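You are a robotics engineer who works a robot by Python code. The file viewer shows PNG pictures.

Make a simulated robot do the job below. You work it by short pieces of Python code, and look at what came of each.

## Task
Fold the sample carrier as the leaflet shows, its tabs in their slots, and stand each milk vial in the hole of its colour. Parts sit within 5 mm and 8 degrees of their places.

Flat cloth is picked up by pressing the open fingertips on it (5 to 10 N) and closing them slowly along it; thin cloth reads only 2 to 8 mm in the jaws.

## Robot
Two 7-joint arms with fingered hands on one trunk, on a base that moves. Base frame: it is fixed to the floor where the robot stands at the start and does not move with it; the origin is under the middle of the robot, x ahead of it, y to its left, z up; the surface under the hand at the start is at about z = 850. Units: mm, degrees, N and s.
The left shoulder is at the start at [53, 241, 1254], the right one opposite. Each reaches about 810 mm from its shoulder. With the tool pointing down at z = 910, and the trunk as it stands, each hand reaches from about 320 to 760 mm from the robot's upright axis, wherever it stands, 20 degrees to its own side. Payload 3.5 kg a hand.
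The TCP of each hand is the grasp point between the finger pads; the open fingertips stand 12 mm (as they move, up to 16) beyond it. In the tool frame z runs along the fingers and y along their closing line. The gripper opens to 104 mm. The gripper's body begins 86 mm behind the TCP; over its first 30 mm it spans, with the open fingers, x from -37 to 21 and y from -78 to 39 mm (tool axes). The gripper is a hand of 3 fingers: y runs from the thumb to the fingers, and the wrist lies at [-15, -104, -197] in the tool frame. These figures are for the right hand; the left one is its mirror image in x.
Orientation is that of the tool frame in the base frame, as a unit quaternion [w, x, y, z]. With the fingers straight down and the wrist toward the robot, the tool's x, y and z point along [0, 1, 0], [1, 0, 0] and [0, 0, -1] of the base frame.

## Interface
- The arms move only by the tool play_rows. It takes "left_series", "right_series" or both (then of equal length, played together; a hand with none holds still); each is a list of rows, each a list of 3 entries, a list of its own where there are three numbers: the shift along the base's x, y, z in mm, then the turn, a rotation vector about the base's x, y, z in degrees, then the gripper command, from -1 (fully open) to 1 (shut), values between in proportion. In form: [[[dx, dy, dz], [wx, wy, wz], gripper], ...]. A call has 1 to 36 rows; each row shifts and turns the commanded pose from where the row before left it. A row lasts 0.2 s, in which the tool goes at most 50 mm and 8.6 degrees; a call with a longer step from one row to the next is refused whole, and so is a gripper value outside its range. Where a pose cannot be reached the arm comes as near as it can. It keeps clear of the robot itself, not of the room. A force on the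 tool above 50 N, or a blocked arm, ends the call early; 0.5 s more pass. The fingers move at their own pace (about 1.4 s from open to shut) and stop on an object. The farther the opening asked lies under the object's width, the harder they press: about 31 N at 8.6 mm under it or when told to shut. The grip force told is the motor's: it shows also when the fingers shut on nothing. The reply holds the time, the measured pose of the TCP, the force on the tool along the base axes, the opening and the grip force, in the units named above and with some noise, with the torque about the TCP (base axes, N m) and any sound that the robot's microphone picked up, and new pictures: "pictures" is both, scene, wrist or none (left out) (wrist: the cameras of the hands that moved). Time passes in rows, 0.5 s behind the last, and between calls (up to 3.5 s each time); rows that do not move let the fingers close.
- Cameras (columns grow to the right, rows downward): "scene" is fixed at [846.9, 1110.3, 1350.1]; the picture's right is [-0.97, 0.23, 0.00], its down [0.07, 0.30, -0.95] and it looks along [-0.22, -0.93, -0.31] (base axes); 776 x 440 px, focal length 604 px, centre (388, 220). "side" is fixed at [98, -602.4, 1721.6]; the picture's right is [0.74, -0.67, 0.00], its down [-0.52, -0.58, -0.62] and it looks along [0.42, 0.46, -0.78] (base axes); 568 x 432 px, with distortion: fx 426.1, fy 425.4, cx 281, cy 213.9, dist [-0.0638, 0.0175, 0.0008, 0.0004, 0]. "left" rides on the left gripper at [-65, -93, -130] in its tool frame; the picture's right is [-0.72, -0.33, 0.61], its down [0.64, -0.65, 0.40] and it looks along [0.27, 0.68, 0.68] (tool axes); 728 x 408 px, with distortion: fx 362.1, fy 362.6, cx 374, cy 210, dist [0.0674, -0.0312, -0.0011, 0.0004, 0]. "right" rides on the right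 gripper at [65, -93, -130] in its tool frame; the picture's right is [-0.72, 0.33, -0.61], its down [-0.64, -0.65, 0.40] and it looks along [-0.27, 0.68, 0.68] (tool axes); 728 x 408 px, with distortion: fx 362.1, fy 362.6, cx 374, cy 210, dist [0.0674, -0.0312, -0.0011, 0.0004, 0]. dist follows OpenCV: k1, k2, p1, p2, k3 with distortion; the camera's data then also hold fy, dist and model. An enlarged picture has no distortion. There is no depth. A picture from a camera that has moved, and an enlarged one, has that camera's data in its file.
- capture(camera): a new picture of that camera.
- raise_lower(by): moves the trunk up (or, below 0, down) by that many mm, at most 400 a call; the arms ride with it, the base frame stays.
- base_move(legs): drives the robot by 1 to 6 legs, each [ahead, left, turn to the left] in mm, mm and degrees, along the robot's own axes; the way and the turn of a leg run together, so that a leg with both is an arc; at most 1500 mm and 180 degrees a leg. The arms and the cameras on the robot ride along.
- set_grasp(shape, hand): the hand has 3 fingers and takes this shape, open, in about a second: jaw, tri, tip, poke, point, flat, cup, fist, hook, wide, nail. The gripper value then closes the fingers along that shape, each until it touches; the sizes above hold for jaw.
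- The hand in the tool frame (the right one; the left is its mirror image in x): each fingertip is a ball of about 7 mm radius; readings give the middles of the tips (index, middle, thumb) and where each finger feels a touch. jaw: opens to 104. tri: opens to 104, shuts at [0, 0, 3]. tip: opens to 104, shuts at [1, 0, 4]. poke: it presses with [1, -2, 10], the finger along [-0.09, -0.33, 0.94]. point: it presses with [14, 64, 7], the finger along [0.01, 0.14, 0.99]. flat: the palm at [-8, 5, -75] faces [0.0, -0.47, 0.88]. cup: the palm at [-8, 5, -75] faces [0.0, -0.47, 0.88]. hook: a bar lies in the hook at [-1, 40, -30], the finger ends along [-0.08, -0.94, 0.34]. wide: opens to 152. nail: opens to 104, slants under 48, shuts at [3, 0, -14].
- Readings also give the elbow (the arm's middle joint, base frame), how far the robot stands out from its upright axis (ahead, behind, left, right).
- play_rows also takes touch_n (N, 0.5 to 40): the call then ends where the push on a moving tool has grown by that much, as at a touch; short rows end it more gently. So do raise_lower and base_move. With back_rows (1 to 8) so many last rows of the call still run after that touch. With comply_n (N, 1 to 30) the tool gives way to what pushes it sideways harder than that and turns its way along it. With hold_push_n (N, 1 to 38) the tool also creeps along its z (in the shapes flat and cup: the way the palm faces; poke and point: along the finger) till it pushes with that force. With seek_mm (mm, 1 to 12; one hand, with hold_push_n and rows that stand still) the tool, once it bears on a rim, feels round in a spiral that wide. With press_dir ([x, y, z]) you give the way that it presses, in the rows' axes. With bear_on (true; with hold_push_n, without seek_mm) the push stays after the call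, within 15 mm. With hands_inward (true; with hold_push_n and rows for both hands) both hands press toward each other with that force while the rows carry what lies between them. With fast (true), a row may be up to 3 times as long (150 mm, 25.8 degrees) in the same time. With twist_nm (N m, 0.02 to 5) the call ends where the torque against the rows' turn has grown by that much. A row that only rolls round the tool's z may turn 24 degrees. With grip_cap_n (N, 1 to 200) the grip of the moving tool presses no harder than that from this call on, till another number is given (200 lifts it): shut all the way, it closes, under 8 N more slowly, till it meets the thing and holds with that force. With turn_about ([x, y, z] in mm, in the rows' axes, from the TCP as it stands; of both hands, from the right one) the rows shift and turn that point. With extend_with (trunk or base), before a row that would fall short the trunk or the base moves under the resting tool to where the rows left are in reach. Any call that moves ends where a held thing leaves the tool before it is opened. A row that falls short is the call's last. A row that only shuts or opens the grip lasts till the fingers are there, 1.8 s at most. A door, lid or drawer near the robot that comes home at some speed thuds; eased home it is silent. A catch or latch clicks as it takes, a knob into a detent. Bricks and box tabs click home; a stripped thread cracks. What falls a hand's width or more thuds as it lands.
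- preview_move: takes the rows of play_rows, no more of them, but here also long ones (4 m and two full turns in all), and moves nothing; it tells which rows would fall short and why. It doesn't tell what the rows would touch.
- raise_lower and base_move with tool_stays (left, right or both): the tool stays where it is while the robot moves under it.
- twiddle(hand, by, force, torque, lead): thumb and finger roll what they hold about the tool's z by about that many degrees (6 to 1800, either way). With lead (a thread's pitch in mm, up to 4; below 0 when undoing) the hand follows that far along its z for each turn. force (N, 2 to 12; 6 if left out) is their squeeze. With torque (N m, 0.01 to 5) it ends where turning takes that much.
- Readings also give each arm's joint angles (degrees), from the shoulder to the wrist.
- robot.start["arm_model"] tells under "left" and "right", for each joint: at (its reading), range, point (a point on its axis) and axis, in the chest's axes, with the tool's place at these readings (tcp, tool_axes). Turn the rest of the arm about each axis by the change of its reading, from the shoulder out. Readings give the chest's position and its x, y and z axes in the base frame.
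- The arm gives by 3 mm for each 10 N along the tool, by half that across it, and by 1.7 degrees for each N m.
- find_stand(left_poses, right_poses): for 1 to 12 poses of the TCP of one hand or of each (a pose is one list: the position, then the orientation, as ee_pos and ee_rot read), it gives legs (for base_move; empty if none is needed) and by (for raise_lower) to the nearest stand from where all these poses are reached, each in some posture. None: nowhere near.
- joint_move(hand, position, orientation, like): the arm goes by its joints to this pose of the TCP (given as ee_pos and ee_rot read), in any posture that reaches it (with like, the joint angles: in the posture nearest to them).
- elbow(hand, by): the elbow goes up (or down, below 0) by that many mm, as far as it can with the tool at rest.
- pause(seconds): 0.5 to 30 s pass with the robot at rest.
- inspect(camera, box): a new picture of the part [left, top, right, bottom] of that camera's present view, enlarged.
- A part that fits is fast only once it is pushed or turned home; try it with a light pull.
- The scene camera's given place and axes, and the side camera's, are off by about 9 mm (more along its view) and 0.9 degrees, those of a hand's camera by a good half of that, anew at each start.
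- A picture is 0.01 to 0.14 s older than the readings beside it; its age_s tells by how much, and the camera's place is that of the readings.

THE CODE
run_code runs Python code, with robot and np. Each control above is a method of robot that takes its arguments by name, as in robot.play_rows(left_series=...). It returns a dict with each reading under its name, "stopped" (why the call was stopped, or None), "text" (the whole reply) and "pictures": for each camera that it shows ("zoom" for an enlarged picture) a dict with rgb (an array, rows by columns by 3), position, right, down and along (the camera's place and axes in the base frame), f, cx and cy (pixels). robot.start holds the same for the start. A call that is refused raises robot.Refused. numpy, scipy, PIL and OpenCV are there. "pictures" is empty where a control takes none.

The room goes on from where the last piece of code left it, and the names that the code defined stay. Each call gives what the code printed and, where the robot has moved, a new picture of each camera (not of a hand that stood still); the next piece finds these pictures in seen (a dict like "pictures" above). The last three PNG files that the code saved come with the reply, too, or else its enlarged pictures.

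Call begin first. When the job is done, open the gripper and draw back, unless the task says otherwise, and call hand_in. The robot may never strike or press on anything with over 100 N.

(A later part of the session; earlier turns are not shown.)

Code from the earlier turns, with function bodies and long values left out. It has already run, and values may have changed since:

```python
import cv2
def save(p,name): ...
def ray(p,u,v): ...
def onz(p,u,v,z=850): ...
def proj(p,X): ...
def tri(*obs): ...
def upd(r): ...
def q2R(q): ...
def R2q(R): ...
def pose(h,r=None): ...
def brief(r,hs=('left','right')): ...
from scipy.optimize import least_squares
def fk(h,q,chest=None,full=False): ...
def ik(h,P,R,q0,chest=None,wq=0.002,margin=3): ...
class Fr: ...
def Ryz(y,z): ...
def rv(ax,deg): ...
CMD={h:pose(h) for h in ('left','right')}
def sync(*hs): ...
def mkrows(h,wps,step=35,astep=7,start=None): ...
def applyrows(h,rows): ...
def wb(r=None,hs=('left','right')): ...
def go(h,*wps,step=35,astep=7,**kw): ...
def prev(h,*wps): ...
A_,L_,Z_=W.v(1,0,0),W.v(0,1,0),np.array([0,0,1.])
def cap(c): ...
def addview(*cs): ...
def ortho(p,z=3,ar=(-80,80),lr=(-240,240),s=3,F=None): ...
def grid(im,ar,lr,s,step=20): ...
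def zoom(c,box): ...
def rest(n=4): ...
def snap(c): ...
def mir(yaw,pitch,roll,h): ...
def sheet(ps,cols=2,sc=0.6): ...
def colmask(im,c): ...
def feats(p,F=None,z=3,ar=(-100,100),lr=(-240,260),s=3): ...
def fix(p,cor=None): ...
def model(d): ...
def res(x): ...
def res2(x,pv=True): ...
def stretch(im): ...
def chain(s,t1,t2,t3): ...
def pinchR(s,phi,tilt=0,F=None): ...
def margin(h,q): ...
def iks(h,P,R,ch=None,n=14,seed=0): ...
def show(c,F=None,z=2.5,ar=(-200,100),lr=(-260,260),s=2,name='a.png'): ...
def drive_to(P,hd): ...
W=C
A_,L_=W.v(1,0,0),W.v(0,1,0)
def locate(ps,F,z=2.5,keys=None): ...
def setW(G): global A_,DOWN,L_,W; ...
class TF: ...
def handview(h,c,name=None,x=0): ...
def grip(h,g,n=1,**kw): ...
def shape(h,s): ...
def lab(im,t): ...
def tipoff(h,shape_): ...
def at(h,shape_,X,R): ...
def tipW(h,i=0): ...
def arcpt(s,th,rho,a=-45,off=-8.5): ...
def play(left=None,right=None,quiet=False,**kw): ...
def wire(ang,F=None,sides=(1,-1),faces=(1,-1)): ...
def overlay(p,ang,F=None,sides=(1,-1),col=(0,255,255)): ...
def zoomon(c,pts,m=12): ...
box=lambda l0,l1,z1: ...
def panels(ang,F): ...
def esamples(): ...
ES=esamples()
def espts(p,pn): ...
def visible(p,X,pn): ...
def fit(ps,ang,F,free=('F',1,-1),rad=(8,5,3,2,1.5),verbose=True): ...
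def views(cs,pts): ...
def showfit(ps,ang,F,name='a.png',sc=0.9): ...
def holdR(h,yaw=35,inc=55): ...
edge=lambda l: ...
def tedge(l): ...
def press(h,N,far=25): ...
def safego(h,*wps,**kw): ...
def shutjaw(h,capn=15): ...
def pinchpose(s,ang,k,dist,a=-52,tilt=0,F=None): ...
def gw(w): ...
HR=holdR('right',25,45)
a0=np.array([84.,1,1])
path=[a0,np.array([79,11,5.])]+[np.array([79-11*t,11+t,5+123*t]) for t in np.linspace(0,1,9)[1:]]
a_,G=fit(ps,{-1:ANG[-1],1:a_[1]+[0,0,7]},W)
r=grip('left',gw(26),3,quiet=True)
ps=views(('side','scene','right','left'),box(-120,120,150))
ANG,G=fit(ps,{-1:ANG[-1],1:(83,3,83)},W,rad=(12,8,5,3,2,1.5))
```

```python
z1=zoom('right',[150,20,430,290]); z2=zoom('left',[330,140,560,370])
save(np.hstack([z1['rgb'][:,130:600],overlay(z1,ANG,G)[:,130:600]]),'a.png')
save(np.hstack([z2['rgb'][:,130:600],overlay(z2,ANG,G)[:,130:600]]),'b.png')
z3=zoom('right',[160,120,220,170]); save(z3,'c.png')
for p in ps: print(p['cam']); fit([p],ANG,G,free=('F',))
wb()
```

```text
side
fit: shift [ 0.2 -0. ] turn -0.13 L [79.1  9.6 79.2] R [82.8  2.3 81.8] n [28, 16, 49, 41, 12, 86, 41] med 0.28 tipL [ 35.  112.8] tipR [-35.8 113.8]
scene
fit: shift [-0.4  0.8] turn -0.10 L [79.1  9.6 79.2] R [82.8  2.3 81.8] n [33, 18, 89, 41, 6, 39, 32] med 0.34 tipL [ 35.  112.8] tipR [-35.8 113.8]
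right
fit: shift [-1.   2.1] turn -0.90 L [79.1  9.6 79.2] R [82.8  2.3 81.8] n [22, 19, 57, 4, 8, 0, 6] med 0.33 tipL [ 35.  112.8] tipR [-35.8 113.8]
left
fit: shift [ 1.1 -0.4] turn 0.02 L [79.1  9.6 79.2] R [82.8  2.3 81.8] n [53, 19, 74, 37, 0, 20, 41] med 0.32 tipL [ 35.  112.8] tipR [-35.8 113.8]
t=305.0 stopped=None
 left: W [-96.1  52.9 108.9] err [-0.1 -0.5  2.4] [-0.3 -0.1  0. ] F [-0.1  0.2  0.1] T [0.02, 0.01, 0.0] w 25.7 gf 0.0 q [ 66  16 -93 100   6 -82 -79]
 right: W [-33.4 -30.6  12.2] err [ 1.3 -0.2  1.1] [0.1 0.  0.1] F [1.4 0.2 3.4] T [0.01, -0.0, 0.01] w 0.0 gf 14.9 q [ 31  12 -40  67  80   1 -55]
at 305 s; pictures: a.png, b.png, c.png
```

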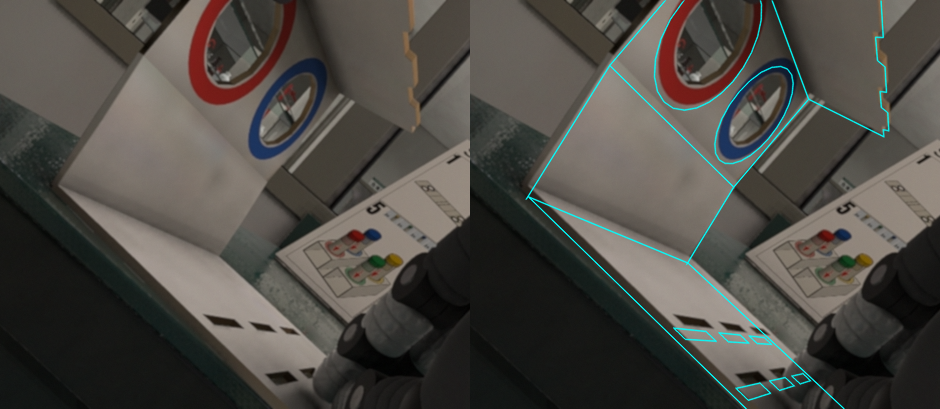

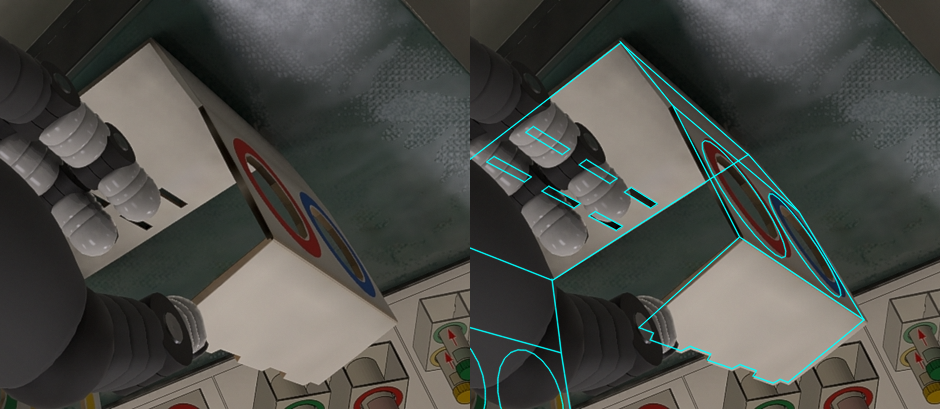

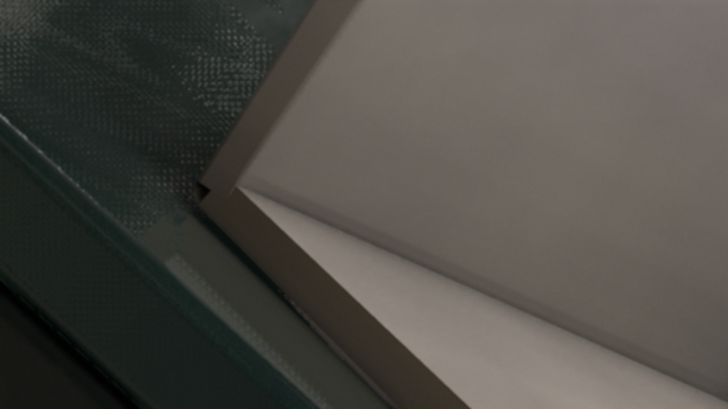

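```python
import inspect as _i
def fit(ps,ang,F,free=('F',1,-1),rad=(8,5,3,2,1.5),verbose=True,sig=1.2):
    ps=[fix(p) for p in ps]; ang={s:np.array(ang[s],float) for s in (1,-1)}; nv=len(ps)
    x=np.r_[0,0,0,ang[1],ang[-1],np.zeros(3*nv)]; m=np.array([('F' in free)]*3+[(1 in free)]*3+[(-1 in free)]*3+[True]*3*nv); xi=x.copy()
    wpr=np.r_[np.full(9,0.02),np.full(3*nv,1/sig)]
    def un(x): return {1:x[3:6],-1:x[6:9]},Fr(F.p(x[0],x[1],0),F.hd+x[2])
    def pv(x,j):
        q=dict(ps[j]); q['position']=ps[j]['position']+x[9+3*j:12+3*j]; return q
    ims=[cv2.GaussianBlur(p['rgb'].astype(np.float32),(0,0),0.8) for p in ps]
    idx=ES[:,0].astype(int); ring=(ES[:,5]==1)|(ES[:,5]==2)
    ca=np.where(ring,np.where(ES[:,5]==1,-29.05,29.05),np.where(ES[:,3]!=0,ES[:,1],ES[:,1]*0.9)); cd=np.where(ring,28.9,ES[:,2]-3*ES[:,3])
    for rd in rad:
        pn=panels(*un(x)); obs=[]
        ctr0=np.array([q[0] for q in pn])[idx]+np.array([q[1] for q in pn])[idx]*ca[:,None]+np.array([q[2] for q in pn])[idx]*cd[:,None]
        for j,im in enumerate(ims):
            p=pv(x,j)
            X,T,cs,far,nn_=espts(p,pn); dep=(X-p['position'])@p['along']; uv=proj(p,X); t=proj(p,X+T)-uv; tl=np.linalg.norm(t,axis=1); n=np.stack([-t[:,1],t[:,0]],1)/np.maximum(tl,1e-6)[:,None]
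            sc=p['f']/np.maximum(dep,1); H,Wd=im.shape[:2]
            ok=visible(p,X,pn)&(dep>30)&(uv[:,0]>3)&(uv[:,0]<Wd-3)&(uv[:,1]>3)&(uv[:,1]<H-3)&((abs(cs)>0.15)|(ES[:,5]==0))&(tl>0.2*sc)
            s_=np.linspace(-1,1,41)[None,:]*np.maximum(rd*sc,2.5)[:,None]
            sg=np.sign(((uv-proj(p,ctr0+nn_))*n).sum(1)); sg[sg==0]=1; n=n*sg[:,None]
            def smp(o):
                q=uv[:,None,:]+(s_+o)[:,:,None]*n[:,None,:]-0.5
                return cv2.remap(im,q[...,0].astype(np.float32),q[...,1].astype(np.float32),cv2.INTER_LINEAR,borderMode=cv2.BORDER_REPLICATE)
            a,b,b3=smp(-1.0),smp(1.0),smp(3.0)
            sat=lambda v:(v.max(-1)-v.min(-1))/(v.max(-1)+10)
            g=np.linalg.norm(a-b,axis=2)/(0.5*(a+b).mean(2)+20)
            white=np.clip((0.38-sat(a))*8,0,1)*np.clip((a.mean(2)-35)/25,0,1)*(a[...,0]>a[...,2]-3)
            sco=np.where((ES[:,5]==0)[:,None],g*white,np.clip(sat(a)-sat(b),0,1)*2*np.clip((0.5-sat(b3))*6,0,1)*(b3[...,0]>b3[...,2]-3))
            w2=np.maximum(3.8*sc*np.maximum(abs(cs),0.5),2)[:,None]
            dk=(np.minimum(smp(-w2).mean(2),smp(w2).mean(2))-0.5*(smp(-w2*0.25).mean(2)+smp(w2*0.25).mean(2)))/100
            sco=np.where((ES[:,5]==3)[:,None],dk,sco)*np.exp(-0.5*np.linspace(-1,1,41)**2)[None,:]
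            k=sco.argmax(1); ok&=(sco.max(1)>0.14)&(k>0)&(k<40)
            obs.append((j,ok,uv+n*s_[np.arange(len(k)),k][:,None],n,sc))
        fs=max(0.4,rd/4)
        def rs(y):
            xx=x.copy(); xx[m]=y; pn=panels(*un(xx)); out=[]
            for j,ok,q,n,sc in obs:
                p=pv(xx,j); e=(((proj(p,espts(p,pn)[0])-q)*n).sum(1)/sc)[ok]
                out.append(np.sign(e)*fs*np.sqrt(np.log1p((e/fs)**2)))
            return np.concatenate(out+[((xx-xi)*wpr)[m]*(0.6 if rd<4 else 2)])
        s=least_squares(rs,x[m],max_nfev=20); x[m]=s.x
    a,G=un(x); FIT['ps']=[pv(x,j) for j in range(nv)]
    if verbose:
        cnt=[int(sum((ok&(ES[:,0]==i)).sum() for _,ok,*_2 in obs)) for i in range(7)]
        print('fit: shift',x[:2],'turn %.2f'%x[2],'L',a[1],'R',a[-1],'n',cnt,'med %.2f'%np.median(abs(s.fun)),'tipL',chain(1,*a[1])[0][3],'tipR',chain(-1,*a[-1])[0][3],'offs',F.iv(x[9:].reshape(-1,3)).round(1).tolist())
    return a,G
FIT={}
ANG,G=fit(ps+[z1,z2],ANG,G)
setW(G)
aL=ANG[1].copy()
pre=pinchpose(1,aL,1,34,a=-95)
p4=[np.array([80,t,80.]) for t in (20,35,50,65,80,90,100,108)]
prev('left',pre,pinchpose(1,aL,1,34,a=-55),*[pinchpose(1,q,1,34,a=-55) for q in p4])
safego('left',(W.p(-100,75,100),pinchR(1,130)),pre,step=20)
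go('left',pinchpose(1,aL,1,34,a=-55),(None,None,None,2),step=8)
r=grip('left',gw(14),2,quiet=True); r=grip('left',1,3,grip_cap_n=16); print(r['left_fingertips'],r.get('left_touch'))
r=go('right',(CMD['right'][0]-1*Z_,None,None,2),(None,None,None,4))
ps=views(('side','scene','right','left'),box(-120,120,150))
a_,G=fit(ps,ANG,W)
showfit(FIT['ps'],a_,G)
```

```text
fit: shift [-1.   2.2] turn -0.11 L [81.   6.7 81.2] R [82.2  3.  82.5] n [290, 109, 425, 198, 29, 148, 120] med 0.24 tipL [ 34.3 112.2] tipR [-36.2 113.1] offs [[-1.4, 3.4, -2.1], [0.2, -5.4, -2.9], [0.8, 0.1, -2.8], [-0.0, 1.2, -1.2], [0.2, -0.3, -2.7], [0.3, 1.1, -1.4]]
left preview: every row is in reach
left fingertips at the last pose, as now bent (base frame): [[444.0, 239.0, 874.0], [435.0, 224.0, 871.0], [437.0, 230.0, 913.0]]
t=308.5 stopped=None
 left: W [-96.   79.7  78.6] err [-1.   1.3 -1.1] [-0.3  0.2  0.1] F [-0.7  0.3  0.7] T [0.04, -0.0, -0.01] w 25.7 gf 0.1 q [ 10  12 -29  94 -79   4   4]
t=309.9 stopped=None
 left: W [-54.6  79.8  81.6] err [0.4 1.4 1.9] [-0.4  0.   0.2] F [ 0.1 -0.7 -0.3] T [-0.07, 0.0, 0.02] w 25.7 gf 0.1 q [ 15   8 -25  86 -77   9   0]
t=313.0 stopped=None
 left: W [-54.6  79.5  82. ] err [0.4 1.1 2.3] [-0.3 -0.1  0.1] F [ 0.4 -1.   1.5] T [-0.03, 0.01, 0.01] w 0.0 gf 16.6 q [ 15   8 -25  86 -77   9   0]
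[[-8.6, 6.7, 4.5], [11.2, 6.8, 2.9], [-0.2, -5.6, 2.5]] [[-8.0, 2.1, 3.8], [11.0, 2.1, 3.2], [0.0, -0.3, 3.1]]
t=314.2 stopped=None
 right: W [-33.  -31.6  10.8] err [ 0.3 -0.8  0.7] [ 0.1 -0.1  0.1] F [-0.6 -1.1  5. ] T [-0.02, -0.0, 0.02] w 0.0 gf 14.7 q [ 31  12 -41  67  81   2 -54]
fit: shift [ 0.7 -0.2] turn 0.39 L [80.3  6.9 81. ] R [82.5  2.4 82.5] n [157, 65, 278, 102, 36, 179, 95] med 0.23 tipL [ 35.6 112.6] tipR [-36.3 113.4] offs [[-0.7, 3.5, -2.2], [0.7, -4.8, -2.5], [-0.5, 1.6, -1.7], [0.5, -0.3, -1.3]]
at 314 s; pictures: scene, left, side, a.png
```

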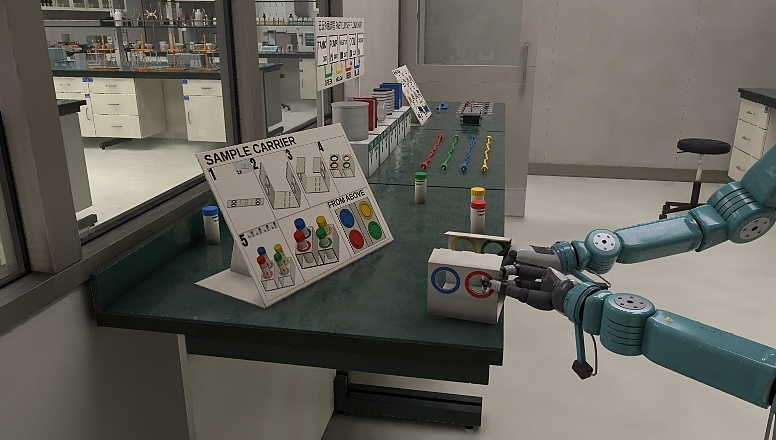

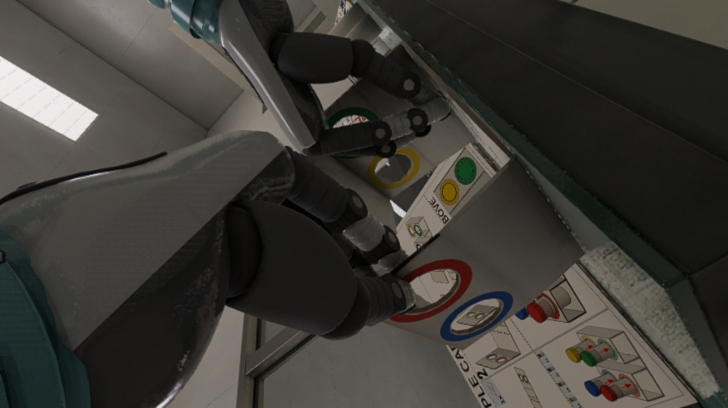

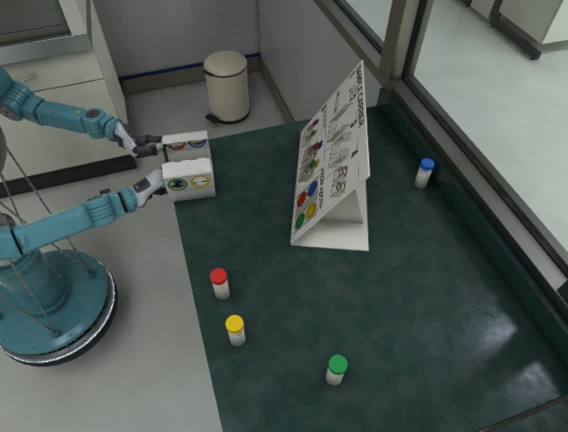

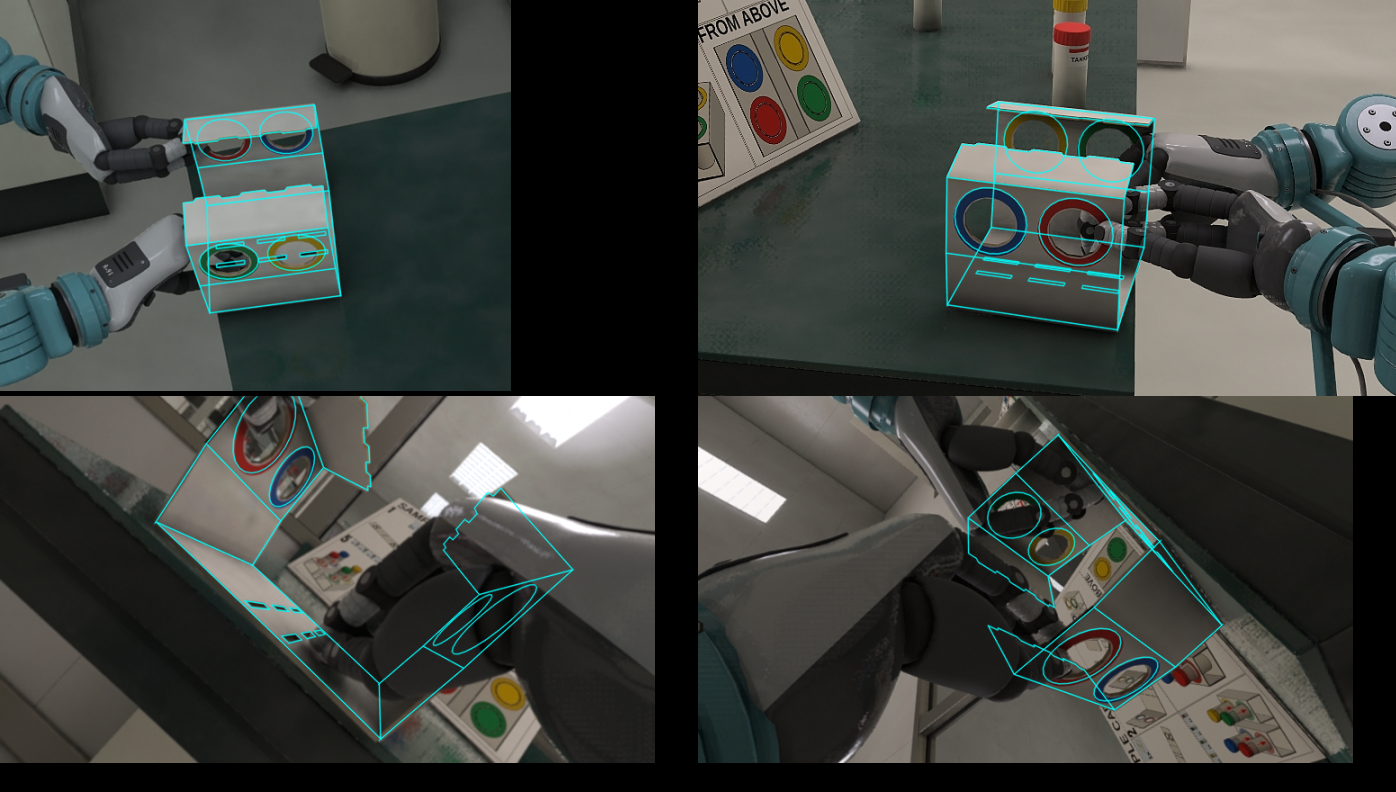

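```python
setW(Fr(G.o+[0,0,1.5],G.hd))
def tp(s,t1,t2,a=-55,d=34,dl=0,dz=0):
    P,R=pinchpose(s,[t1,t2,80],1,d,a=a); return (P+dl*L_+dz*Z_,R)
r=go('left',*[tp(1,80,t,dz=-1) for t in (20,35,50)],(None,None,None,3),step=4,astep=3)
print(r['left_fingertips'],r.get('left_touch'),W.iv(r['right_force']))
if np.linalg.norm(r['left_force'])<9:
    r=go('left',*[tp(1,80,t,dz=-1) for t in (65,80,86)],(None,None,None,3),step=4,astep=3)
    print(r['left_fingertips'],r.get('left_touch'),W.iv(r['right_force']))
ps=views(('side','scene','right','left'),box(-120,120,120))
a_,G=fit(ps,{-1:ANG[-1],1:(82,79,81)},W,rad=(12,8,5,3,2,1.5))
showfit(FIT['ps'],a_,G)
```

```text
t=317.9 stopped=None
 left: W [-55.5  56.6  73.6] err [-0.5  0.6  3. ] [-0.5 -0.3  0.1] F [ 0.8 -1.9  4.1] T [-0.09, 0.01, -0.03] w 0.0 gf 15.9 q [ 57  26 -88  92 -16 -43 -39]
[[-7.9, 6.7, 4.2], [9.6, 6.7, 3.5], [-1.1, -5.9, 3.3]] [[-8.3, 1.9, 4.0], [10.4, 1.8, 2.8], [-1.7, -1.6, 3.1]] [-0.3  1.2  4.5]
t=321.0 stopped=None
 left: W [-55.3  45.   56. ] err [-0.3  0.1  3.2] [-0.8 -0.1 -0.3] F [-1.2 -1.9  2.9] T [-0.04, 0.03, 0.02] w 0.0 gf 16.3 q [  68   13 -101   84    5  -64  -66]
[[-4.9, 6.0, 4.0], [9.6, 6.7, 3.5], [0.3, -6.8, 2.8]] [[-4.0, 2.4, 3.5], [9.9, 1.2, 2.8], [0.1, -2.1, 2.2]] [-0.4  1.8  4.2]
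fit: shift [0.4 0.3] turn 0.04 L [81.3 79.5 83.4] R [81.6  2.7 82.6] n [113, 29, 241, 48, 33, 168, 78] med 0.20 tipL [ 2.6 23.7] tipR [-37.6 113.5] offs [[-0.5, 3.4, -1.7], [0.6, -4.2, -0.2], [-0.2, 1.4, -0.2], [0.2, -0.7, 0.7]]
at 321 s; pictures: scene, left, side, a.png
```

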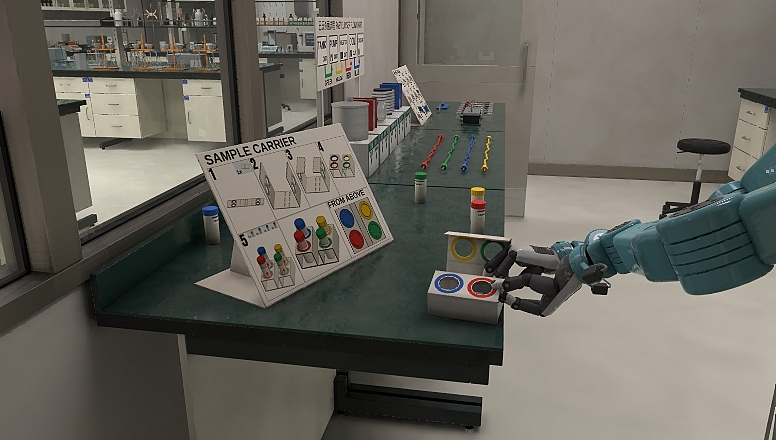

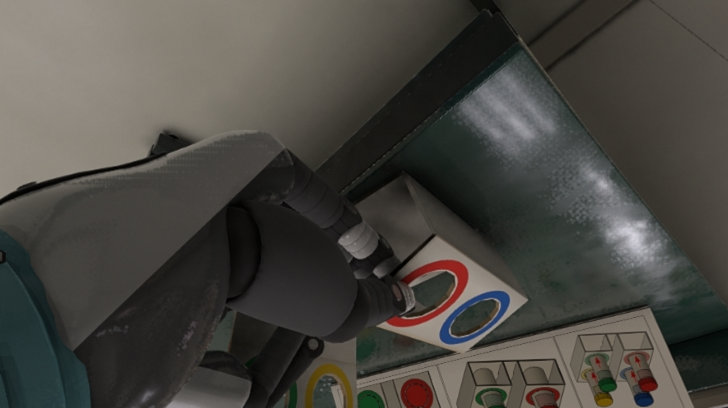

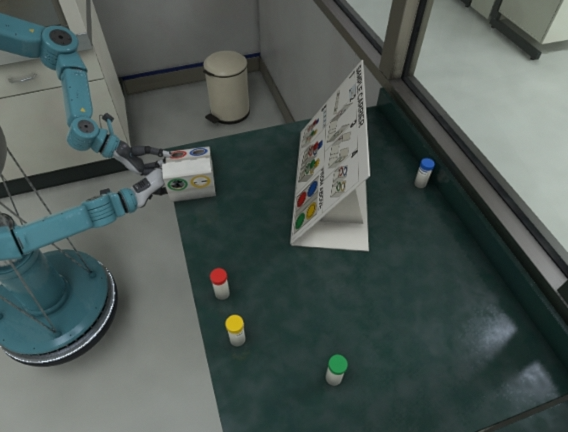

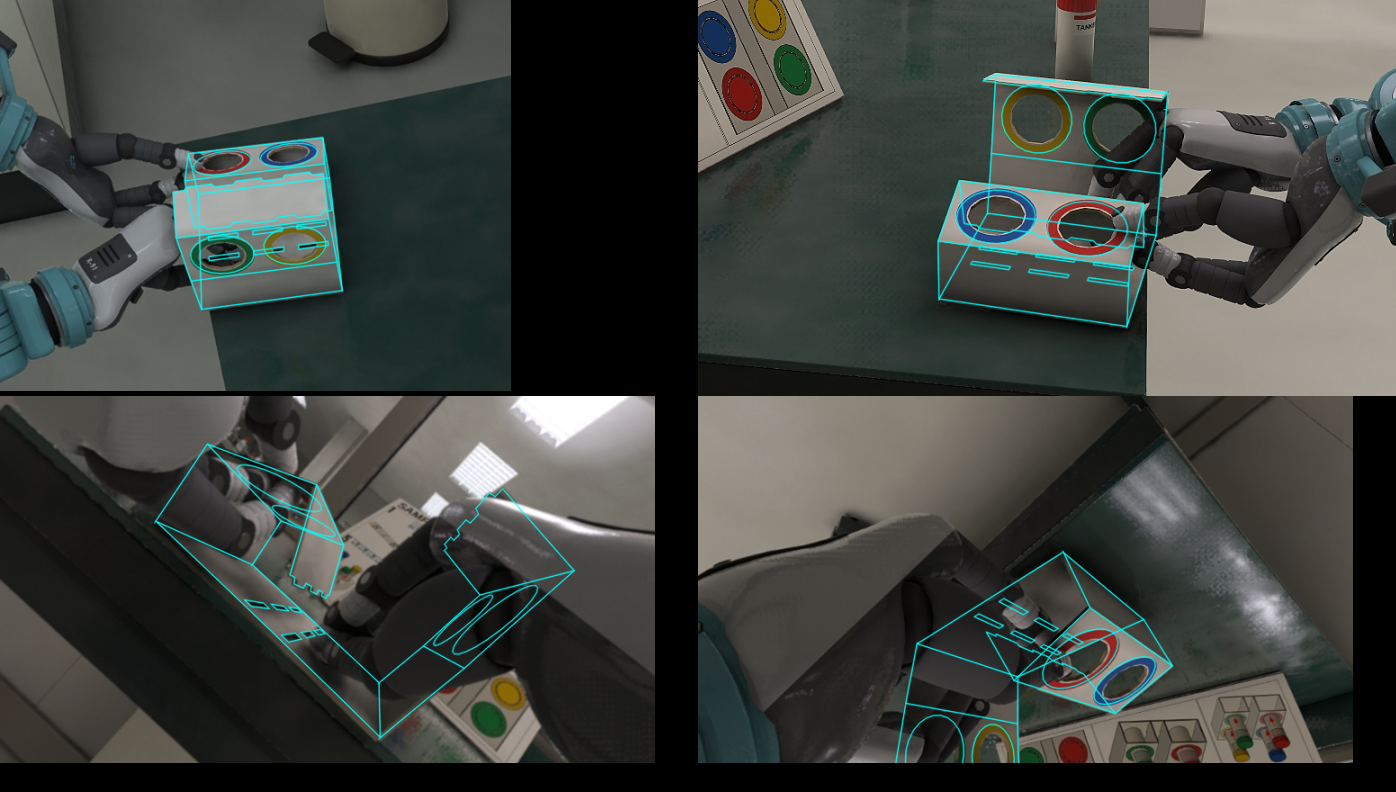

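```python
r=go('left',tp(1,80.5,100,dz=-1),(None,None,None,3),step=3,astep=2)
print(r['left_fingertips'],r.get('left_touch'),W.iv(r['right_force']))
def section(p,F,a=-50,lr=(-20,50),zr=(-8,40),s=10):
    T=TF(F.o,np.stack([Z_,F.v(0,1,0),F.v(1,0,0)],1))
    return grid(ortho(p,a,zr,lr,s,T),zr,lr,s,5)
def check(s,guess,cam,name='a.png'):
    ps=views(('side','scene','right','left'),box(-120,120,120))
    z=zoomon(cam,np.array([W.p(a,s*l,z) for a in(-60,60) for l in (-5,75) for z in (0,50)]),5); ps.append(z)
    a_,G=fit(ps,{-s:ANG[-s],s:guess},W,rad=(8,5,3,2,1.5))
    z2=fix(zoomon(cam,np.array([W.p(a,s*l,z) for a in(-60,60) for l in (-3,28) for z in (0,18)]),5)); z2['position']=FIT['ps'][-1]['position']
    save(np.vstack([z2['rgb'],overlay(z2,a_,G)]),name)
    return a_,G
a_,G=check(1,(82,93,82),'right')
```

```text
t=323.3 stopped=None
 left: W [-55.8  43.7  46.2] err [-0.8  0.3  1.9] [-0.5 -0.1 -0.1] F [ 1.4 -1.7  1.4] T [-0.02, 0.01, -0.01] w 0.0 gf 15.8 q [  69    7 -105   78   10  -72  -76]
[[-4.9, 6.0, 4.0], [9.6, 6.7, 3.5], [0.3, -6.8, 2.8]] [[-3.5, 2.4, 3.1], [10.4, 1.2, 3.3], [0.0, -2.6, 3.1]] [-0.5  0.2  3.5]
fit: shift [-0.8 -0.2] turn 0.05 L [80.  96.1 74.4] R [81.8  2.6 82.8] n [131, 59, 220, 67, 42, 144, 78] med 0.22 tipL [5.2 6.5] tipR [-37.4 113.4] offs [[-1.8, 3.1, -1.8], [-0.9, -3.6, -0.1], [1.5, 0.5, -0.7], [0.1, 0.0, 0.9], [1.0, -0.1, -0.6]]
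at 323 s; pictures: scene, left, side, a.png
```

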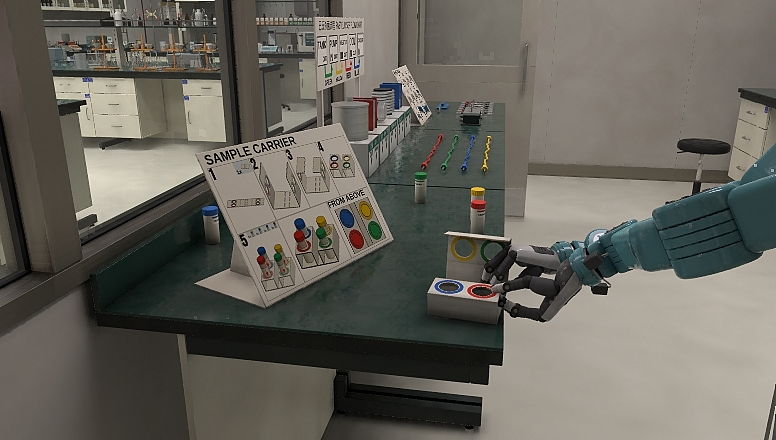

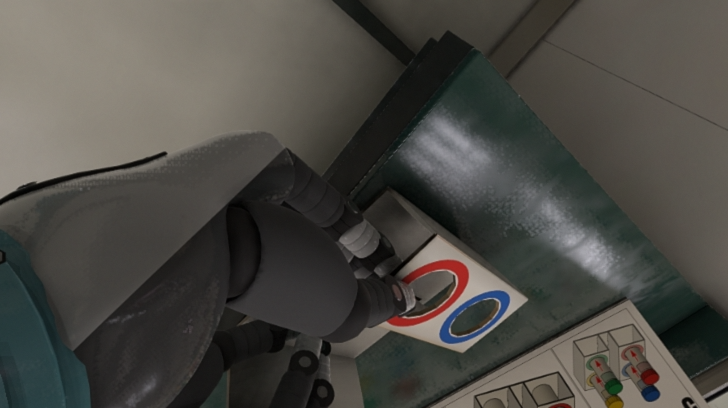

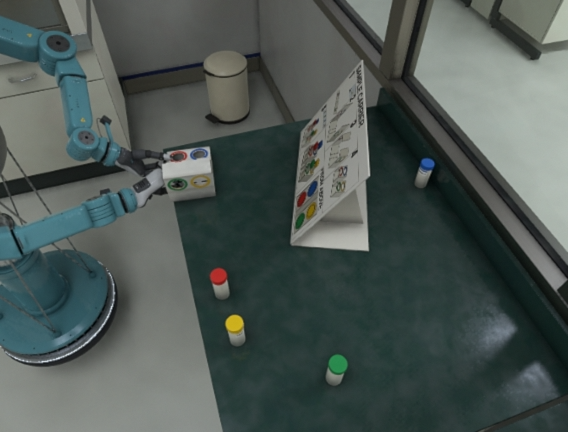

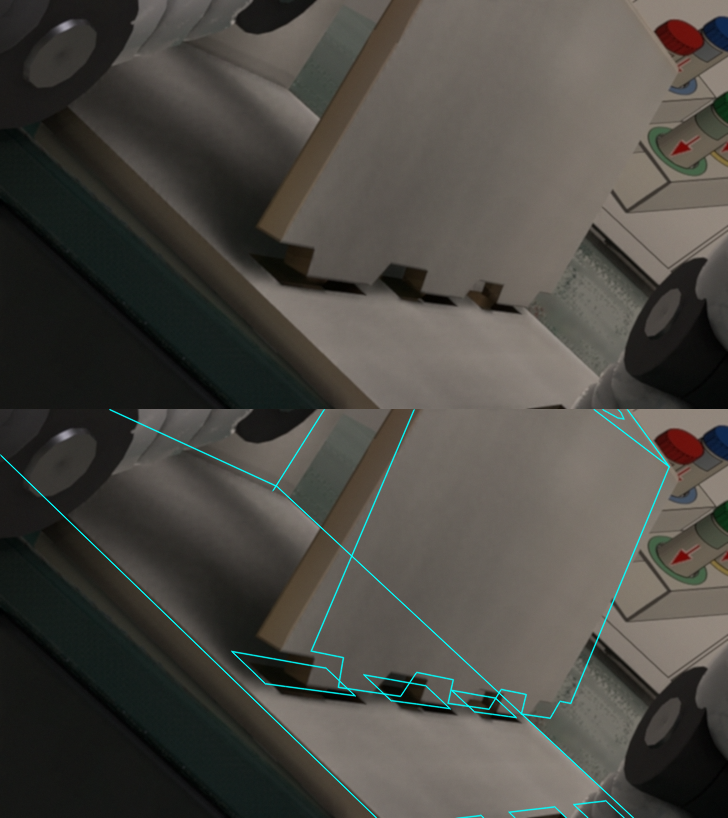

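```python
def secs(s,cam,G,name='a.png',lr=None):
    z2=fix(zoomon(cam,np.array([W.p(a,s*l,z) for a in(-60,-40) for l in (-5,32) for z in (-5,50)]),5))
    lr=lr or ((-5,35) if s>0 else (-35,5))
    ims=[section(z2,G,a,lr,(-5,50),11) for a in (-59.7,-52)]
    ims=[np.clip(i.astype(float)*1.6,0,255).astype(np.uint8) for i in ims]
    save(np.hstack(ims),name); return z2
z2=secs(1,'right',G)
```

```text
at 323 s; pictures: a.png
```

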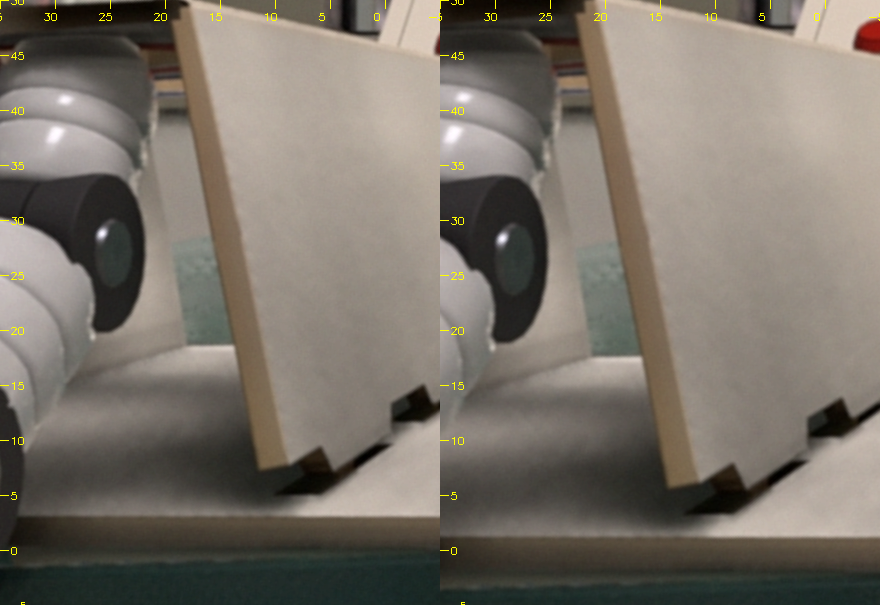

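```python
r=go('left',tp(1,81,102,dz=-1),tp(1,82,103.5,dz=-1),(None,None,None,4),step=1,astep=1)
print(r['left_fingertips'],r.get('left_touch'),W.iv(r['right_force']))
z2=secs(1,'right',G)
```

```text
>> ['heard: click, click, click']
t=325.4 stopped=None
 left: W [-55.3  42.5  42.6] err [-0.3  0.1  1. ] [-0.7 -0.2 -0.3] F [ 1.5 -1.2  4.8] T [-0.04, -0.0, 0.02] w 0.0 gf 16.1 q [  70    4 -107   75   12  -73  -79]
[[-4.1, 4.7, 4.3], [11.2, 6.3, 3.0], [0.3, -6.8, 2.8]] [[-3.4, 0.5, 4.7], [9.6, 0.1, 2.2], [1.4, -1.7, 3.0]] [0.3 1.4 3.6]
at 325 s; pictures: scene, left, side, a.png
```

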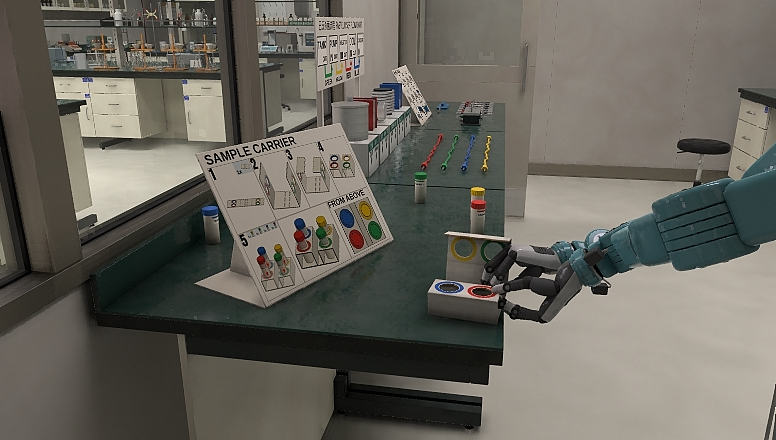

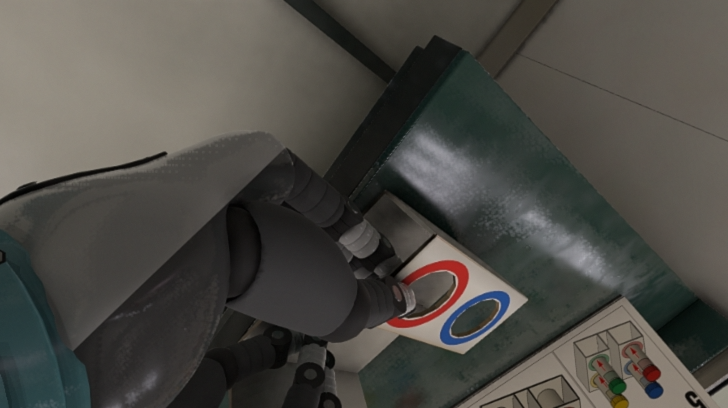

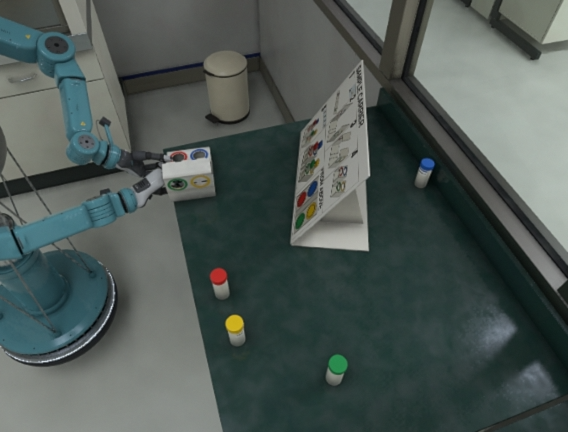

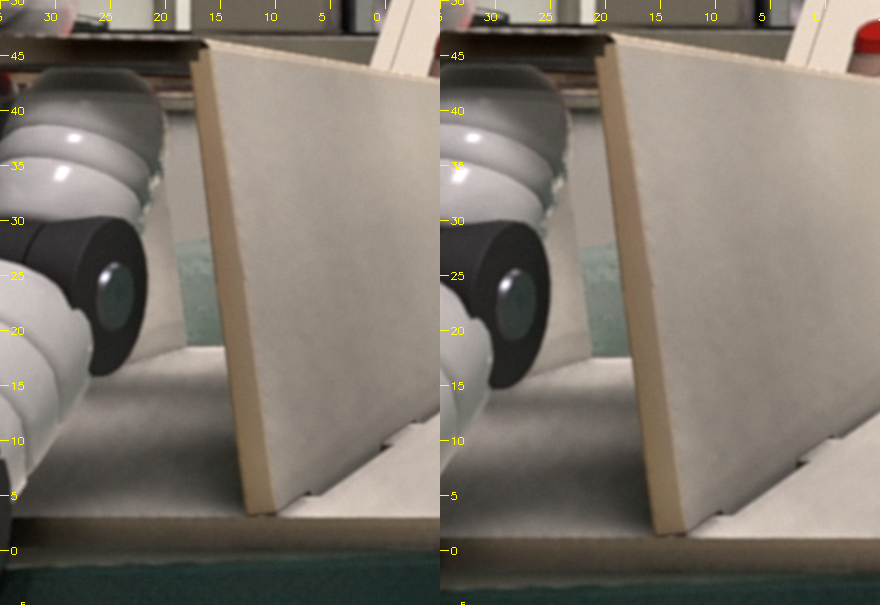

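```python
r=go('left',tp(1,90,91,dz=-1.5),(None,None,None,3),step=1.5,astep=1.5)
r=grip('left',gw(16),3,quiet=True); print(r['left_fingertips'],r.get('left_touch'))
go('left',(CMD['left'][0]-25*A_,None),step=4,quiet=True)
go('left',(CMD['left'][0]-30*A_+25*Z_+25*L_,None),(None,None,None,3),step=10)
z2=secs(1,'right',G,'b.png')
ps=views(('side','scene','right','left'),box(-120,120,120))
ANG,G=fit(ps,{-1:ANG[-1],1:(90,90,90)},W,rad=(5,3,2,1.5))
showfit(FIT['ps'],ANG,G)
```

```text
t=327.1 stopped=None
 left: W [-55.9  37.   44.6] err [-0.9  1.   0.4] [-0.6 -0.1 -0.1] F [-1.1  1.7 -0.1] T [0.02, -0.01, 0.01] w 0.0 gf 16.4 q [  69    5 -106   76   11  -72  -76]
[[-5.8, 15.1, 3.9], [11.3, 15.2, 4.6], [-0.9, -16.1, 3.3]] None
t=332.3 stopped=None
 left: W [-110.2   61.2   68.4] err [-0.2  0.2 -0.8] [-0.6 -0.1 -0.2] F [ 0.3 -0.4 -1. ] T [0.02, 0.02, -0.04] w 15.7 gf 0.1 q [  70   13 -106   96    9  -84  -73]
fit: shift [-0.1 -2.6] turn 1.44 L [82.7 97.3 82.2] R [81.6  2.5 83.2] n [106, 51, 238, 37, 47, 153, 70] med 0.22 tipL [12.1  0.7] tipR [-37.7 113.2] offs [[-1.1, 3.7, -1.9], [0.2, -4.5, -0.7], [-0.6, -0.2, 0.9], [1.4, 1.0, 1.5]]
at 332 s; pictures: scene, left, side, b.png, a.png
```

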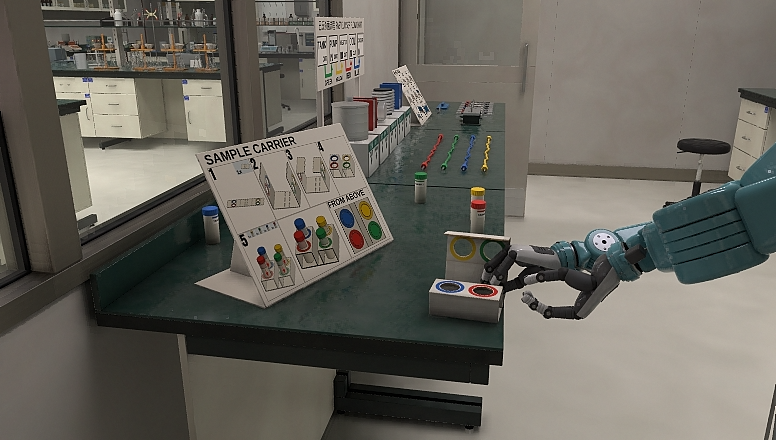

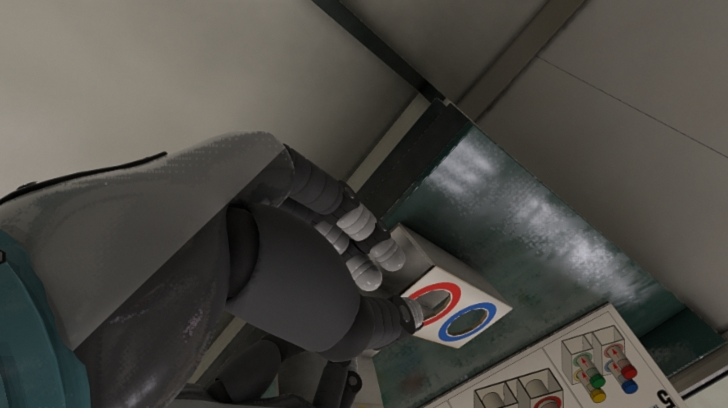

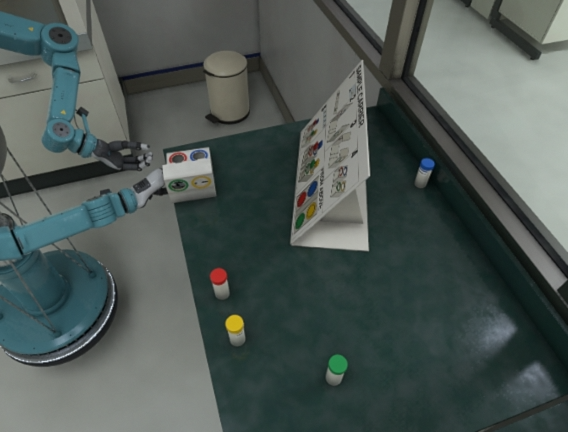

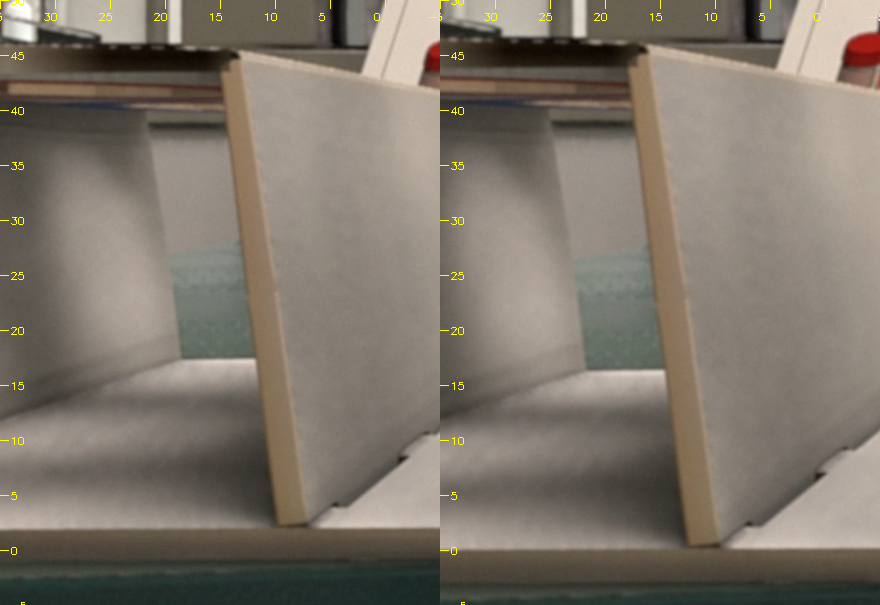

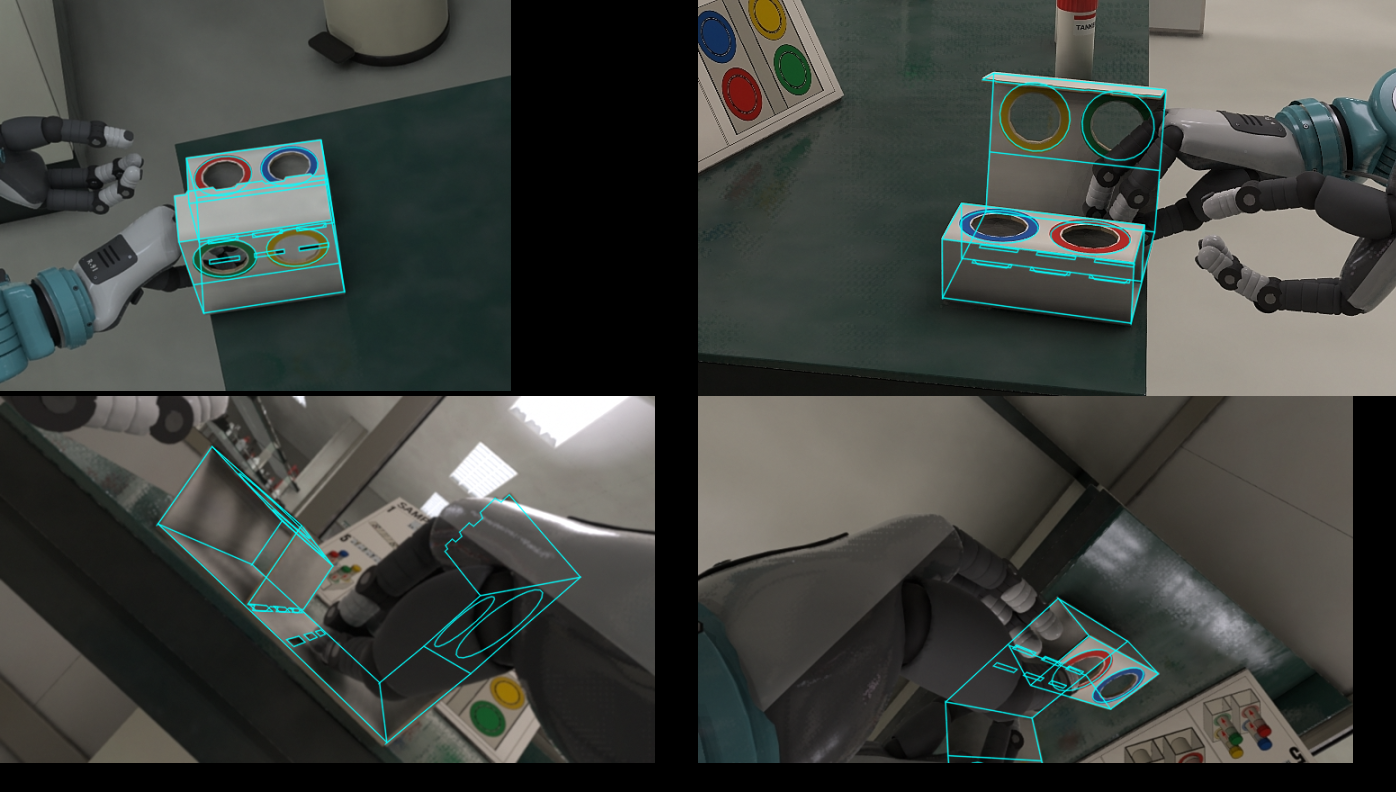

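```python
setW(G)
r=go('right',(CMD['right'][0]-2.5*Z_,None,None,3),(None,None,None,4)); print(r['right_fingertips'])
go('left',tp(1,83,97,a=-85,dz=-1),step=10,quiet=True)
go('left',tp(1,83,97,a=-54,dz=-1),(None,None,None,2),step=5)
r=grip('left',1,3,grip_cap_n=16); print(r['left_fingertips'],r.get('left_touch'))
def wallview(s,cam,G,lr=None,sc=6):
    z2=fix(zoomon(cam,np.array([W.p(a,s*l,z) for a in(-60,-40) for l in (-20,85) for z in (-5,52)]),5))
    lr=lr or ((-20,85) if s>0 else (-85,20))
    return np.clip(section(z2,G,-59.7,lr,(-5,55),sc).astype(float)*1.6,0,255).astype(np.uint8)
ims=[wallview(1,'right',W)]
for dl in (-4,-8,-12):
    r=go('left',tp(1,83,97,a=-54,dz=-0.8,dl=dl),(None,None,None,5),step=1.5); print(W.iv(r['right_force']),r['left_fingertips'])
    ims.append(wallview(1,'right',W))
    if abs(W.iv(r['left_force'])[1])>6: break
save(sheet(ims,2,1),'a.png')
```

```text
t=334.2 stopped=None
 right: W [-34.4 -28.8  10.8] err [ 0.4 -1.9  4.7] [ 0.3 -0.2 -0.1] F [-0.2 -1.3  8.3] T [0.01, -0.03, -0.03] w 0.0 gf 13.6 q [ 32  14 -44  67  81   4 -52]
[[7.2, 1.4, 4.3], [-11.4, 5.5, 4.5], [-1.9, 1.1, 1.1]]
t=338.6 stopped=None
 left: W [-53.6  42.6  46.6] err [0.4 1.1 1.7] [-0.6 -0.1  0.1] F [0.3 0.1 0.6] T [0.03, -0.02, 0.03] w 15.7 gf 0.1 q [  69    5 -104   76   10  -72  -76]
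t=340.0 stopped=None
 left: W [-53.7  41.4  44.2] err [ 0.3 -0.1 -0.7] [-0.7  0.  -0.2] F [ 1.  -1.6  0.2] T [-0.03, 0.04, -0.02] w 0.0 gf 16.6 q [  68    5 -104   75   10  -72  -76]
[[-9.6, 6.3, 3.9], [10.2, 6.7, 4.2], [-0.6, -5.9, 2.2]] [[-9.4, 0.9, 3.3], [11.0, 1.6, 4.4], [-0.5, 0.2, 1.8]]
t=341.8 stopped=None
 left: W [-55.   38.6  46.2] err [-1.   1.2  1.1] [-0.8  0.  -0.2] F [ 0.3  0.7 -0.3] T [-0.08, 0.02, 0.0] w 0.0 gf 16.1 q [  68    5 -104   75   10  -72  -76]
[-0.9 -1.2  7.9] [[-11.0, 4.0, 4.2], [10.4, 6.1, 3.9], [-2.2, -7.4, 3.0]]
t=343.5 stopped=None
 left: W [-55.3  37.4  45.5] err [-1.3  3.9  0.4] [-0.6 -0.1  0.1] F [ 0.1  4.4 -0.5] T [-0.03, 0.04, -0.02] w 0.0 gf 16.1 q [  68    4 -104   74   10  -72  -76]
[-1.  -2.1  8.1] [[-8.8, 3.4, 3.0], [10.4, 6.1, 3.9], [-2.2, -7.4, 3.0]]
t=345.2 stopped=None
 left: W [-54.5  31.6  45.6] err [-0.5  2.1  0.5] [-0.6 -0.   0.1] F [-1.4  5.2  0.8] T [-0.05, 0.03, 0.01] w 0.0 gf 16.1 q [  68    3 -104   73   11  -72  -76]
[ 1.5 -2.4  7.5] [[-8.8, 3.4, 3.0], [10.4, 6.1, 3.9], [-2.2, -7.4, 3.0]]
at 345 s; pictures: scene, left, side, a.png
```

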